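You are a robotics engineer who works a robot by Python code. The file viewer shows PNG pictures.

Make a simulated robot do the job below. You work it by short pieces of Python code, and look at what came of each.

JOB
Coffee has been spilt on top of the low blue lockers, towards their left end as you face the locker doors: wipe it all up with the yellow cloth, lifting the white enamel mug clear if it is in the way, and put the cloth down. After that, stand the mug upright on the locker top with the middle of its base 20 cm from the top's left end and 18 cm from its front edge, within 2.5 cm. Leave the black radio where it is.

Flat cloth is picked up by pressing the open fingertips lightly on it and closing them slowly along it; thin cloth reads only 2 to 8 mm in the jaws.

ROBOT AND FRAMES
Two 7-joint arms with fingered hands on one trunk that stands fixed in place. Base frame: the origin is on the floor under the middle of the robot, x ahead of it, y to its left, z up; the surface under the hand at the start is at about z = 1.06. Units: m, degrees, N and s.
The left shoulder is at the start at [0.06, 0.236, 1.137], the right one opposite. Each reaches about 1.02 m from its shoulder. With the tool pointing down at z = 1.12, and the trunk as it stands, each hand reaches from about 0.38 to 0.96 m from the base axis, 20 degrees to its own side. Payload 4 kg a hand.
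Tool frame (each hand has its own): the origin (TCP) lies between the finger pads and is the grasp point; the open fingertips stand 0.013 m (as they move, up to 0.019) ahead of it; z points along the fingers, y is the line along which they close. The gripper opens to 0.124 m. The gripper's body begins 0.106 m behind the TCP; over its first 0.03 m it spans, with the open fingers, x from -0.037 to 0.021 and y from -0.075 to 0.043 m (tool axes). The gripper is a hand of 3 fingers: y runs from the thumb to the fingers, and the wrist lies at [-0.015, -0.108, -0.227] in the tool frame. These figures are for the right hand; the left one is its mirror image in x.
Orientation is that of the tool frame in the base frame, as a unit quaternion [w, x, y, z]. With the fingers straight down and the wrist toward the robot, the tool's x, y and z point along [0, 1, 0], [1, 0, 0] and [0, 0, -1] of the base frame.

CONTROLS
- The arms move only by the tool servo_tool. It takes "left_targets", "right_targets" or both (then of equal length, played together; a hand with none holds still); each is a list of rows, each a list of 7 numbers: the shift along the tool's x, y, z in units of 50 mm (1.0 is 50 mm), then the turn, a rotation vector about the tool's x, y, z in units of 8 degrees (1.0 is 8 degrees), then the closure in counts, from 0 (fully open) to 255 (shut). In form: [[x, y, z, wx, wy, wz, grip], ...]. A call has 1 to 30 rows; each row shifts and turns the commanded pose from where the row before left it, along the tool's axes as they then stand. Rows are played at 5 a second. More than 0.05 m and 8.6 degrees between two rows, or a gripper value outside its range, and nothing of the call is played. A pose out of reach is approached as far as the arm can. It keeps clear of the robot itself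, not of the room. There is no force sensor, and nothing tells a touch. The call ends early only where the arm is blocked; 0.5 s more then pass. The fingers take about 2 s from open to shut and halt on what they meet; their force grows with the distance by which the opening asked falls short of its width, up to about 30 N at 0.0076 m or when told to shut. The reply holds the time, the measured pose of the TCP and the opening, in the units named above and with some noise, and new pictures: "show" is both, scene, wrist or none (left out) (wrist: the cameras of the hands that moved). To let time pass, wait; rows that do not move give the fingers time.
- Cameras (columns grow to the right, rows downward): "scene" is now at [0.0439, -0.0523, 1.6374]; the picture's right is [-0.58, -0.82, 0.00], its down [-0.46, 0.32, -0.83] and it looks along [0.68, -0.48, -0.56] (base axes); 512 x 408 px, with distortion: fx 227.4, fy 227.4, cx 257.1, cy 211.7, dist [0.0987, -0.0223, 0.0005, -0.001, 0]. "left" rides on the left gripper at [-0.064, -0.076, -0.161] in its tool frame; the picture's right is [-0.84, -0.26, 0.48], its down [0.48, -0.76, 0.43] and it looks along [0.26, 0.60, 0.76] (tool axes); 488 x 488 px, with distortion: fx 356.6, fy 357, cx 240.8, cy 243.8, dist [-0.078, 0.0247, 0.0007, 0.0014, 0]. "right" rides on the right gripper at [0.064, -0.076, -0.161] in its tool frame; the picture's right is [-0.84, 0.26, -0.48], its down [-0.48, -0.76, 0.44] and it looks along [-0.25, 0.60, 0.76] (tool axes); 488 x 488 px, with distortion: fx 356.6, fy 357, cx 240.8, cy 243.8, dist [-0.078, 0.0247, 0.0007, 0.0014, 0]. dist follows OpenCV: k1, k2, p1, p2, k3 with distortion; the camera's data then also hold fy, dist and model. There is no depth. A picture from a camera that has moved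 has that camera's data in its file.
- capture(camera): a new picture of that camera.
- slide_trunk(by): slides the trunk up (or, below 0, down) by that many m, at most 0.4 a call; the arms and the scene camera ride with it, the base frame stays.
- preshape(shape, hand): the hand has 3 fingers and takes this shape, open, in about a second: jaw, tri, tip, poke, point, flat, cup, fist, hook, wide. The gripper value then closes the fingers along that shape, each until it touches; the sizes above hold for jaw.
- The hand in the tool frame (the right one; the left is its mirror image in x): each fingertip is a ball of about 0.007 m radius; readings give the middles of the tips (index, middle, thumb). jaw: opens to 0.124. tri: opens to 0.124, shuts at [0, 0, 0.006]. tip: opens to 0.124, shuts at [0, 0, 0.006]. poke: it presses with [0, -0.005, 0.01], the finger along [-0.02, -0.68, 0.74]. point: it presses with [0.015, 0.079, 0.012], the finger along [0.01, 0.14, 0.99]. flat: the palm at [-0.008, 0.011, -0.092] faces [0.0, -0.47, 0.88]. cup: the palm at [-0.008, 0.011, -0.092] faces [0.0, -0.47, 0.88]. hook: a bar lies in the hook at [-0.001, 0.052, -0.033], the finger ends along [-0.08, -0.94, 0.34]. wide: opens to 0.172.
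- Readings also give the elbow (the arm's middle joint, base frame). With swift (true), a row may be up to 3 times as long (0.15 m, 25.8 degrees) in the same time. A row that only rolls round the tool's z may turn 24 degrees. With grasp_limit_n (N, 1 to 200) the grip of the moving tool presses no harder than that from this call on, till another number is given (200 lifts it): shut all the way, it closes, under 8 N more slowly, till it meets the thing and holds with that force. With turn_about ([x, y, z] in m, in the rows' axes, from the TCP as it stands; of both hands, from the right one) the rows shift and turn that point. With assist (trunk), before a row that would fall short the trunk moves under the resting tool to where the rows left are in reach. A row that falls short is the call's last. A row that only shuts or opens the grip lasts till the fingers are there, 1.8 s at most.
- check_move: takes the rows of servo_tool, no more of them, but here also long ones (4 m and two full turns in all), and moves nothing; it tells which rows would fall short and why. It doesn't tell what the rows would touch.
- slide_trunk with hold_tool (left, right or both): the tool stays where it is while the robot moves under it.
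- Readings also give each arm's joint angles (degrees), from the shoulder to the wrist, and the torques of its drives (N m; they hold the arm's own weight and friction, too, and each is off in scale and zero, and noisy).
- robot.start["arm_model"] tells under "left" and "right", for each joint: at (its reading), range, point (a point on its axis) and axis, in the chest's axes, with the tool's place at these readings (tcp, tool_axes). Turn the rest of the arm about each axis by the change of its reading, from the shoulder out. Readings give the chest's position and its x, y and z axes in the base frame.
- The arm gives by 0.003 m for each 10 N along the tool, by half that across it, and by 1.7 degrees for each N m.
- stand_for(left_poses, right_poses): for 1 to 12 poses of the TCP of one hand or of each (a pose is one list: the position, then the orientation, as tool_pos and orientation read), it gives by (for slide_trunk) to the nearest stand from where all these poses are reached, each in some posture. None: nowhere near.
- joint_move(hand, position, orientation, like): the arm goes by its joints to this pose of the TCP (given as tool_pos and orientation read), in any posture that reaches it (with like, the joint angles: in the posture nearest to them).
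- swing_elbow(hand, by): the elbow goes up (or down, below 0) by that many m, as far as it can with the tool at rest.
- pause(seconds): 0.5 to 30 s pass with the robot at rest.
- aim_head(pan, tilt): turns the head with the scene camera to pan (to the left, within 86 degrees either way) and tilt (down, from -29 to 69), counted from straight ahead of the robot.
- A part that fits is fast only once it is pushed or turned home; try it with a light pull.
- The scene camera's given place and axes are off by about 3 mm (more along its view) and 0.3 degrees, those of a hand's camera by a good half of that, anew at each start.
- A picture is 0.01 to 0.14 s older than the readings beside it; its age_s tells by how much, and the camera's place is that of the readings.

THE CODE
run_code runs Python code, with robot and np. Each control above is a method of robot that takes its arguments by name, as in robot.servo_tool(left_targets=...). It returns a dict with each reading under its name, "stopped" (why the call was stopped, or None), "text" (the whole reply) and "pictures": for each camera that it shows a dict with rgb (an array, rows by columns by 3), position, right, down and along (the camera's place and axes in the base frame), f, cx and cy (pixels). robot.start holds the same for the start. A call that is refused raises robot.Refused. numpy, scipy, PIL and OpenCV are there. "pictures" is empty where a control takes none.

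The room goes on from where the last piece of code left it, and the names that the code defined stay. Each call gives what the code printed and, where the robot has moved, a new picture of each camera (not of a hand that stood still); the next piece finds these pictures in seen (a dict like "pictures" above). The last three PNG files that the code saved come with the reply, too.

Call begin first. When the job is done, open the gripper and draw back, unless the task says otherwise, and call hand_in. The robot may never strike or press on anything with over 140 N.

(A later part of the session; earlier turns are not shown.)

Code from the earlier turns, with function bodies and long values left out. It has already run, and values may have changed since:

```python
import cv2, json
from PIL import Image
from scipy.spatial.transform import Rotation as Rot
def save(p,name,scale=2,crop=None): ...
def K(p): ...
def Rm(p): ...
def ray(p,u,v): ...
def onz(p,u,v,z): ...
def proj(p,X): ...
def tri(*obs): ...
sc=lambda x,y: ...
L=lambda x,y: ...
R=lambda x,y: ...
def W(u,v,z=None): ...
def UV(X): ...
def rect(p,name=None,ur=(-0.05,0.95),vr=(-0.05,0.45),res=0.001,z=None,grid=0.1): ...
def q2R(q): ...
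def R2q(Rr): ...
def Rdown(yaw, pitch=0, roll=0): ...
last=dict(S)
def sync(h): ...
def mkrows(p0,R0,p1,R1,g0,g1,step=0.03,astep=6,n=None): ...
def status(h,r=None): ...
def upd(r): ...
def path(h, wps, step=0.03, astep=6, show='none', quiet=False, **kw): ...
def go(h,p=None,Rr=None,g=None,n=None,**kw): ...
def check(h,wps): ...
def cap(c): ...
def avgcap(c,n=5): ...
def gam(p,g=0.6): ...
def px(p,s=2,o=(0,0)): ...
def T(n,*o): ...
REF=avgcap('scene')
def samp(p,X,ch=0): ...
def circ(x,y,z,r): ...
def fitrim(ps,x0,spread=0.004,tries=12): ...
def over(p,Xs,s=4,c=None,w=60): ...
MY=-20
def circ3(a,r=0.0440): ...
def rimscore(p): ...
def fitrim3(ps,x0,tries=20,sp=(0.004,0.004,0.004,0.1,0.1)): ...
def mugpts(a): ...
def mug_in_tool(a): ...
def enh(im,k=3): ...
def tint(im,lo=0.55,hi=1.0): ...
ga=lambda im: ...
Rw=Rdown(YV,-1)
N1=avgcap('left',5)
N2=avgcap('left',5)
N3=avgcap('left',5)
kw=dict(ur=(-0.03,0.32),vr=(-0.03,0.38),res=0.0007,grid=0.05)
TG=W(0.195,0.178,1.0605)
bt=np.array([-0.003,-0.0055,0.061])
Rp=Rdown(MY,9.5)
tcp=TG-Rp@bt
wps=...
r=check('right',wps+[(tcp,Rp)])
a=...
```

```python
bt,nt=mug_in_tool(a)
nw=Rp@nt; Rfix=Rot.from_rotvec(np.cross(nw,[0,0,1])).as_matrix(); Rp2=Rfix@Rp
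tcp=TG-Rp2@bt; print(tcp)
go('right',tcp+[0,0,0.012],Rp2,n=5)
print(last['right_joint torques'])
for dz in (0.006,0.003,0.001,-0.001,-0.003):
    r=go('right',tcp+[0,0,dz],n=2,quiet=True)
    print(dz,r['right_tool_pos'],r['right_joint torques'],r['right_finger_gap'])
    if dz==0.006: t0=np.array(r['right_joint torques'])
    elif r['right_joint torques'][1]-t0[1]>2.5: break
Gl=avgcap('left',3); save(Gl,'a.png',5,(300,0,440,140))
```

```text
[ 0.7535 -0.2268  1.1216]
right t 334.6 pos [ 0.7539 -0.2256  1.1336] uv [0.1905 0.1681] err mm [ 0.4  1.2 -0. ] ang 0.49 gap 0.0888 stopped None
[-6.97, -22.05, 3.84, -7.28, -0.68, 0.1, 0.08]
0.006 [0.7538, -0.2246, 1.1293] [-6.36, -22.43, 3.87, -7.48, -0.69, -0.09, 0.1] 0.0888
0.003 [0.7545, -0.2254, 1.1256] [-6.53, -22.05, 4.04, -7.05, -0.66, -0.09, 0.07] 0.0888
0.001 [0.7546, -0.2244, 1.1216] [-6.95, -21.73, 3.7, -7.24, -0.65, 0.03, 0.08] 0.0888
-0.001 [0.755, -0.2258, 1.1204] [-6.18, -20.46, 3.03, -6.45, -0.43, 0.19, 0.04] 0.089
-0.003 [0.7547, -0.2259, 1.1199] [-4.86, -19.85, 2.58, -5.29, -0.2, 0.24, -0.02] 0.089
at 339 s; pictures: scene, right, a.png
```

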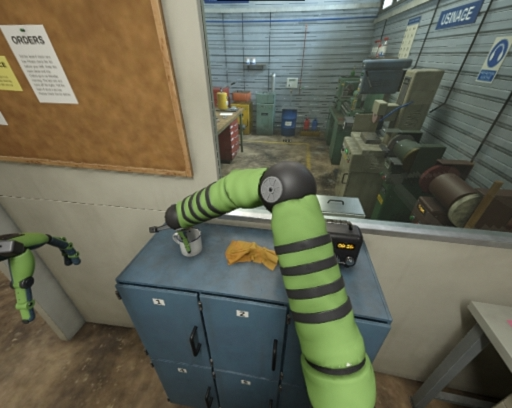

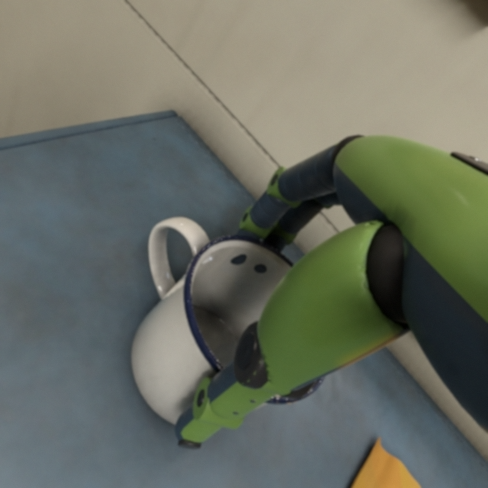

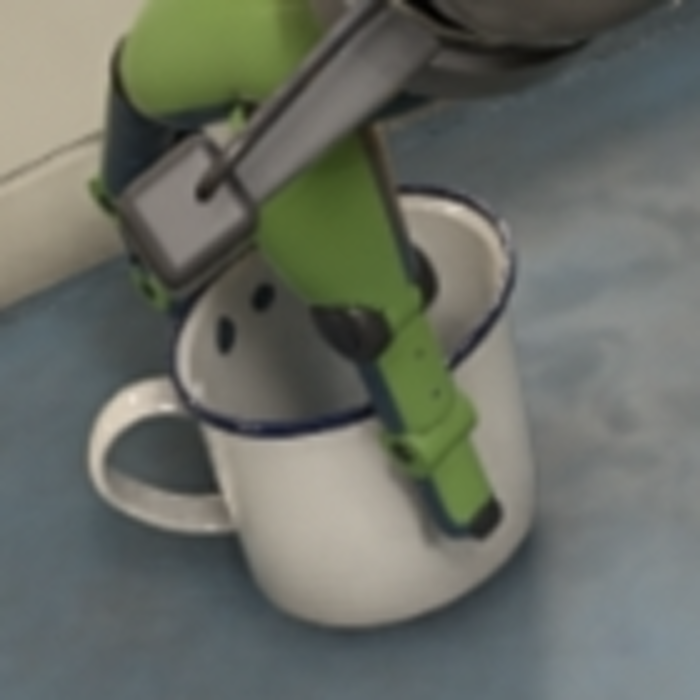

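```python
go('right',tcp+[0,0,-0.0015],n=1)
go('right',g=60,n=10)
go('right',g=0,n=6,grasp_limit_n=200)
go('right',n=2)
print(last['right_fingertips'])
Gl=cap('left'); save(Gl,'a.png',5,(300,0,440,140))
go('right',tcp+[0.002,-0.001,0.075],step=0.01)
go('right',W(0.29,0.13,1.23),Rdown(MY,0),step=0.02)
Q1=avgcap('right',4);Q1l=avgcap('left',4);Q1s=avgcap('scene',4)
mm,fv=fitrim([Q1,Q1l],[TG[0],TG[1],1.141,0.044],0.004,tries=25); print(mm,fv,UV(mm))
a,fv=fitrim3((Q1,Q1l),[*mm[:3],0,0],tries=10); X,b,n=mugpts(a); print(a,fv,'tilt',np.degrees(np.arccos(n[2])).round(1),b,UV(b))
Xs=np.vstack([circ(*mm)[::3],circ(mm[0],mm[1],1.061,0.037)[::3]])
Image.fromarray(np.hstack([over(Q1,Xs,s=3,w=80),over(Q1l,Xs,s=4,w=60),over(Q1s,Xs,s=8,w=30)])).save('b.png')
```

```text
right t 341.2 pos [ 0.7546 -0.226   1.12  ] uv [0.1903 0.1689] err mm [ 1.1  0.8 -0.1] ang 0.51 gap 0.089 stopped None
right t 344.0 pos [ 0.7531 -0.2256  1.1185] uv [0.1911 0.1675] err mm [-0.4  1.2 -1.6] ang 0.52 gap 0.0928 stopped None
right t 355.2 pos [ 0.753  -0.2253  1.1183] uv [0.1909 0.1672] err mm [-0.5  1.5 -1.8] ang 0.47 gap 0.1166 stopped None
right t 355.7 pos [ 0.753  -0.2253  1.1183] uv [0.1909 0.1672] err mm [-0.5  1.5 -1.8] ang 0.47 gap 0.1166 stopped None
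[[0.0083, 0.0686, 0.0052], [-0.0091, 0.0691, 0.0056], [0.0008, -0.0689, 0.0012]]
right t 358.1 pos [ 0.7551 -0.2274  1.195 ] uv [0.1909 0.1702] err mm [-0.4  0.4 -1.6] ang 0.49 gap 0.1166 stopped None
right t 359.9 pos [ 0.6555 -0.2702  1.2292] uv [0.2915 0.1297] err mm [-1.2 -0.9 -0.8] ang 0.33 gap 0.1166 stopped None
[ 0.7606 -0.2344  1.1406  0.0437] 149.42429106037446 [0.192  0.1791]
[ 0.7612 -0.2345  1.1406  0.0036  0.0042] -0.7013645886102865 tilt 0.3 [ 0.7609 -0.2348  1.0606] [0.1921 0.1795]
at 360 s; pictures: scene, right, a.png, b.png
```

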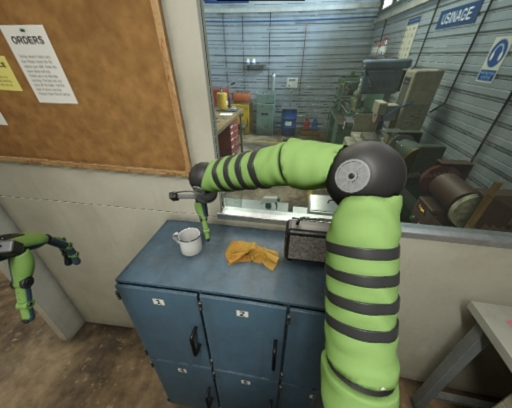

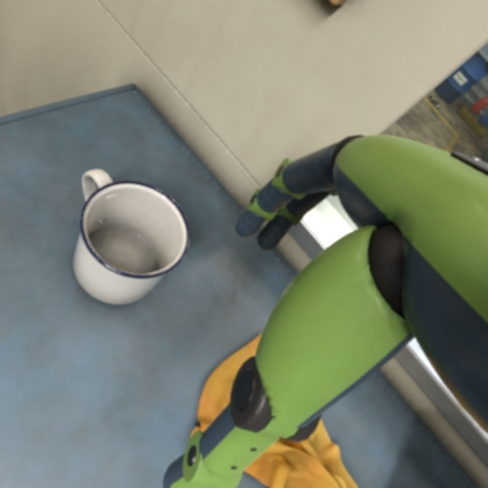

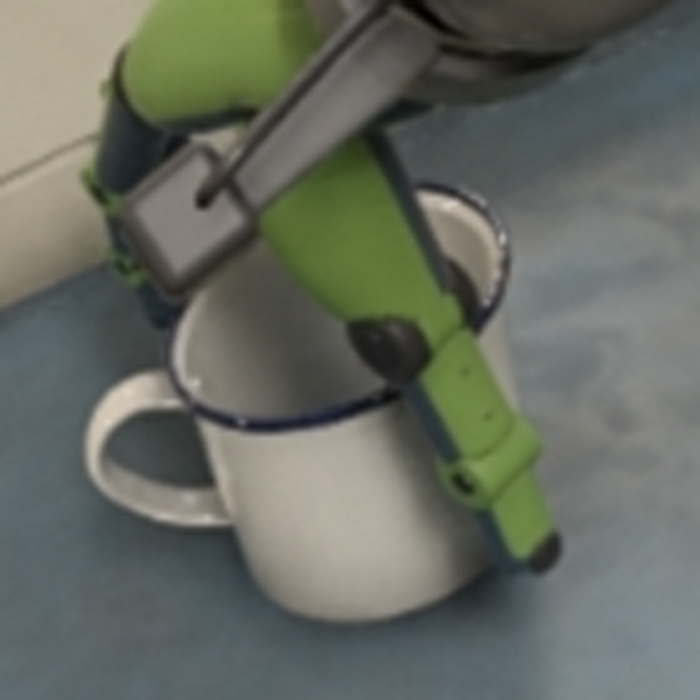

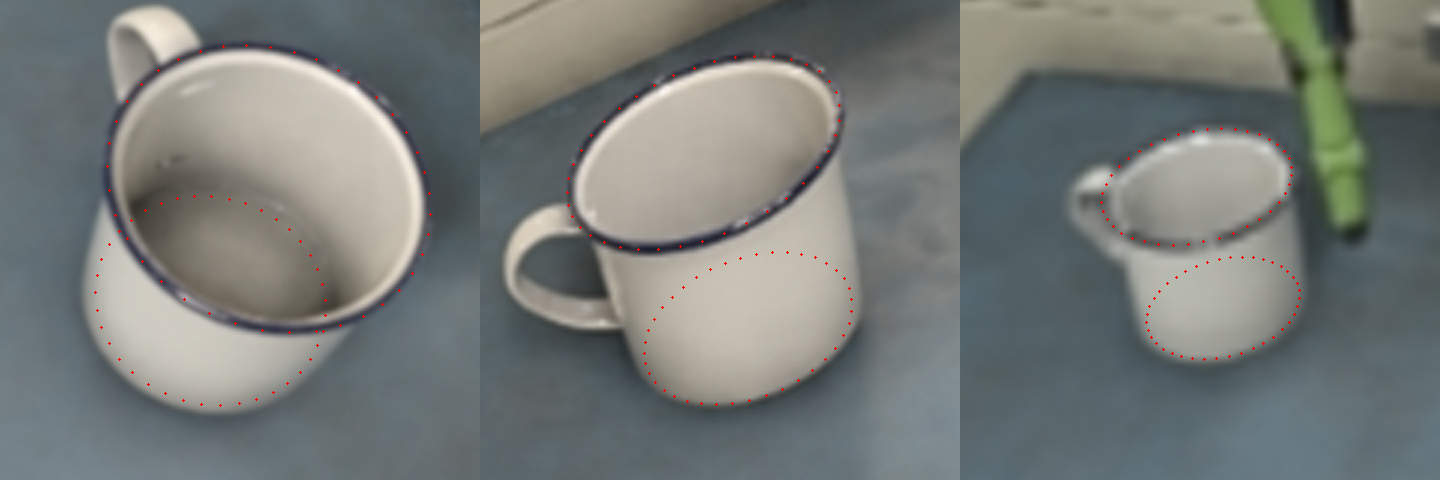

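```python
path('right',[(W(0.35,0.08,1.36),Rdown(-30),0),(W(0.62,0.06,1.42),Rdown(-50),0)])
upd(robot.pause(seconds=2))
Z=avgcap('scene',6); Zr=avgcap('right',3)
save(np.vstack([REF['rgb'][195:335,105:400],Z['rgb'][195:335,105:400]]),'a.png',3.5)
im=rect(Z,ur=(-0.05,0.95),vr=(-0.05,0.4)); Image.fromarray(im).save('b.png')
t=cv2.cvtColor(REF['rgb'][235:262,290:358],cv2.COLOR_RGB2GRAY).astype(np.float32); z_=cv2.cvtColor(Z['rgb'][235:262,290:358],cv2.COLOR_RGB2GRAY).astype(np.float32)
wm=np.eye(2,3,dtype=np.float32); print(cv2.findTransformECC(t,z_,wm,cv2.MOTION_TRANSLATION,(3,100,1e-5),None,3))
```

```text
right t 365.9 pos [ 0.3747 -0.4552  1.4217] uv [0.6207 0.061 ] err mm [ 0.3 -1.2  1.7] ang 0.18 gap 0.1166 stopped None
(0.9802021856637793, array([[ 1.    ,  0.    , -0.5184],
       [ 0.    ,  1.    ,  0.2058]], dtype=float32))
at 368 s; pictures: scene, right, a.png, b.png
```

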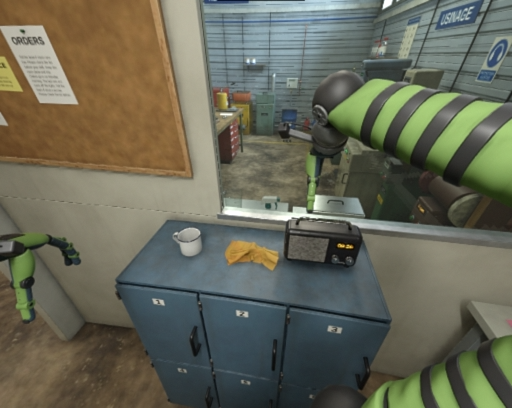

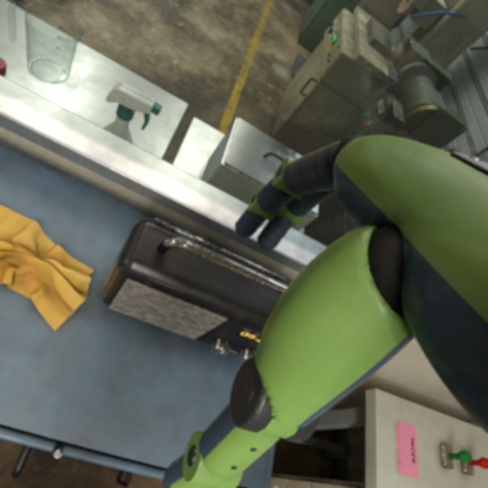

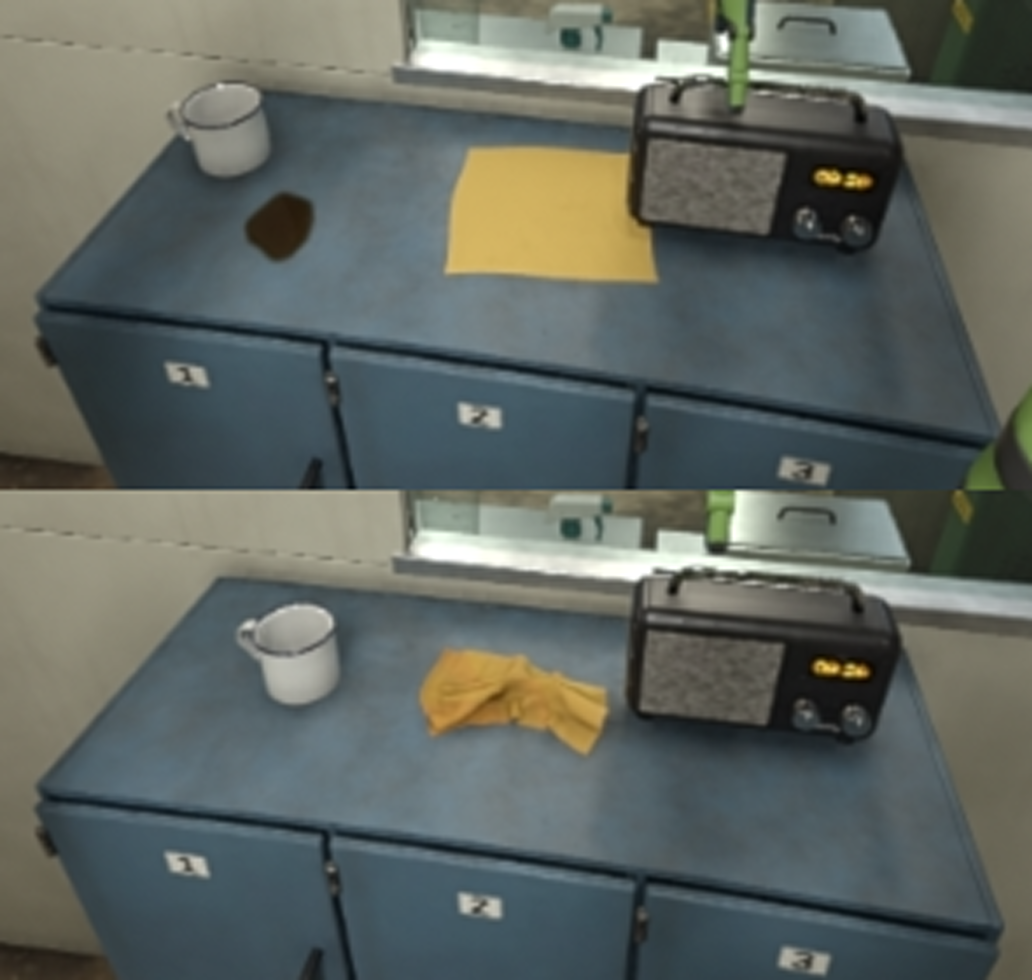

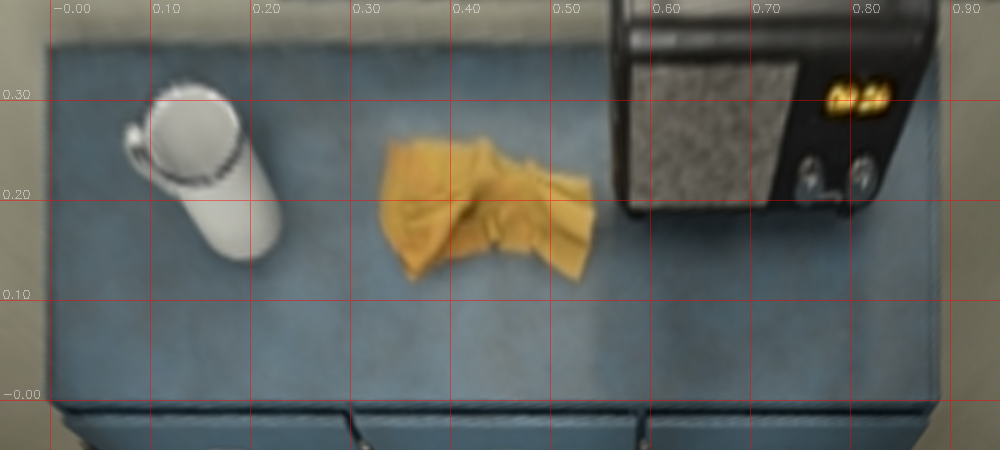

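```python
upd(robot.pause(seconds=3))
Z2=avgcap('scene',3)
save(np.hstack([REF['rgb'][95:165,245:335],Z['rgb'][95:165,245:335],Z2['rgb'][95:165,245:335]]),'a.png',5)
print(onz(Z,295,138,0.0))
```

```text
[ 4.2858 -4.2476  0.    ]
at 373 s; pictures: scene, a.png
```

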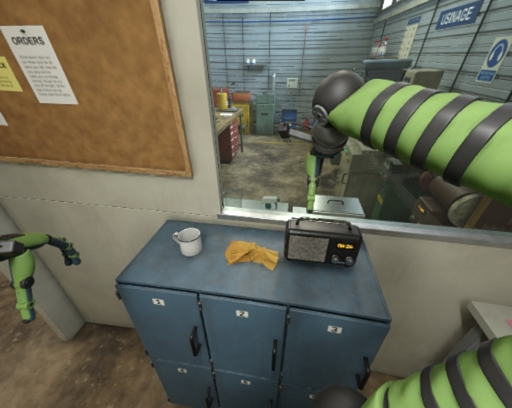

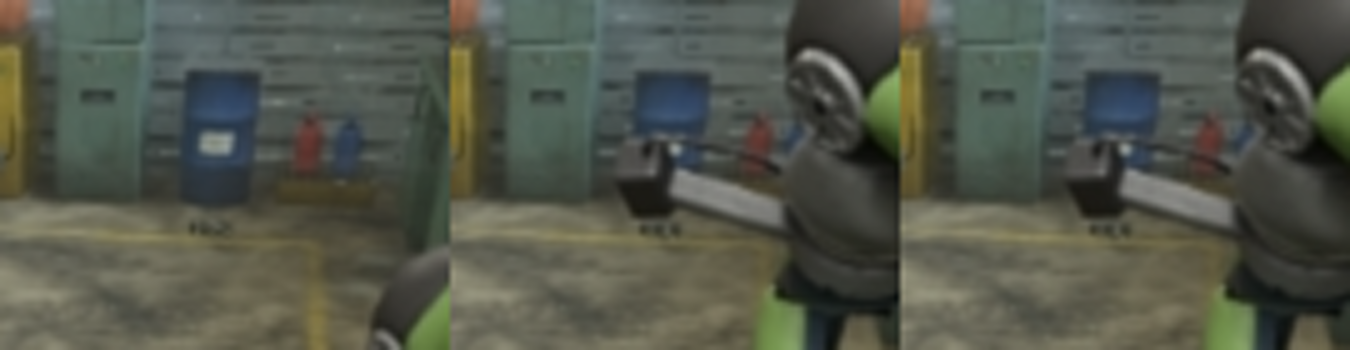

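Request:
hand_in()

```text
Handed in.
```

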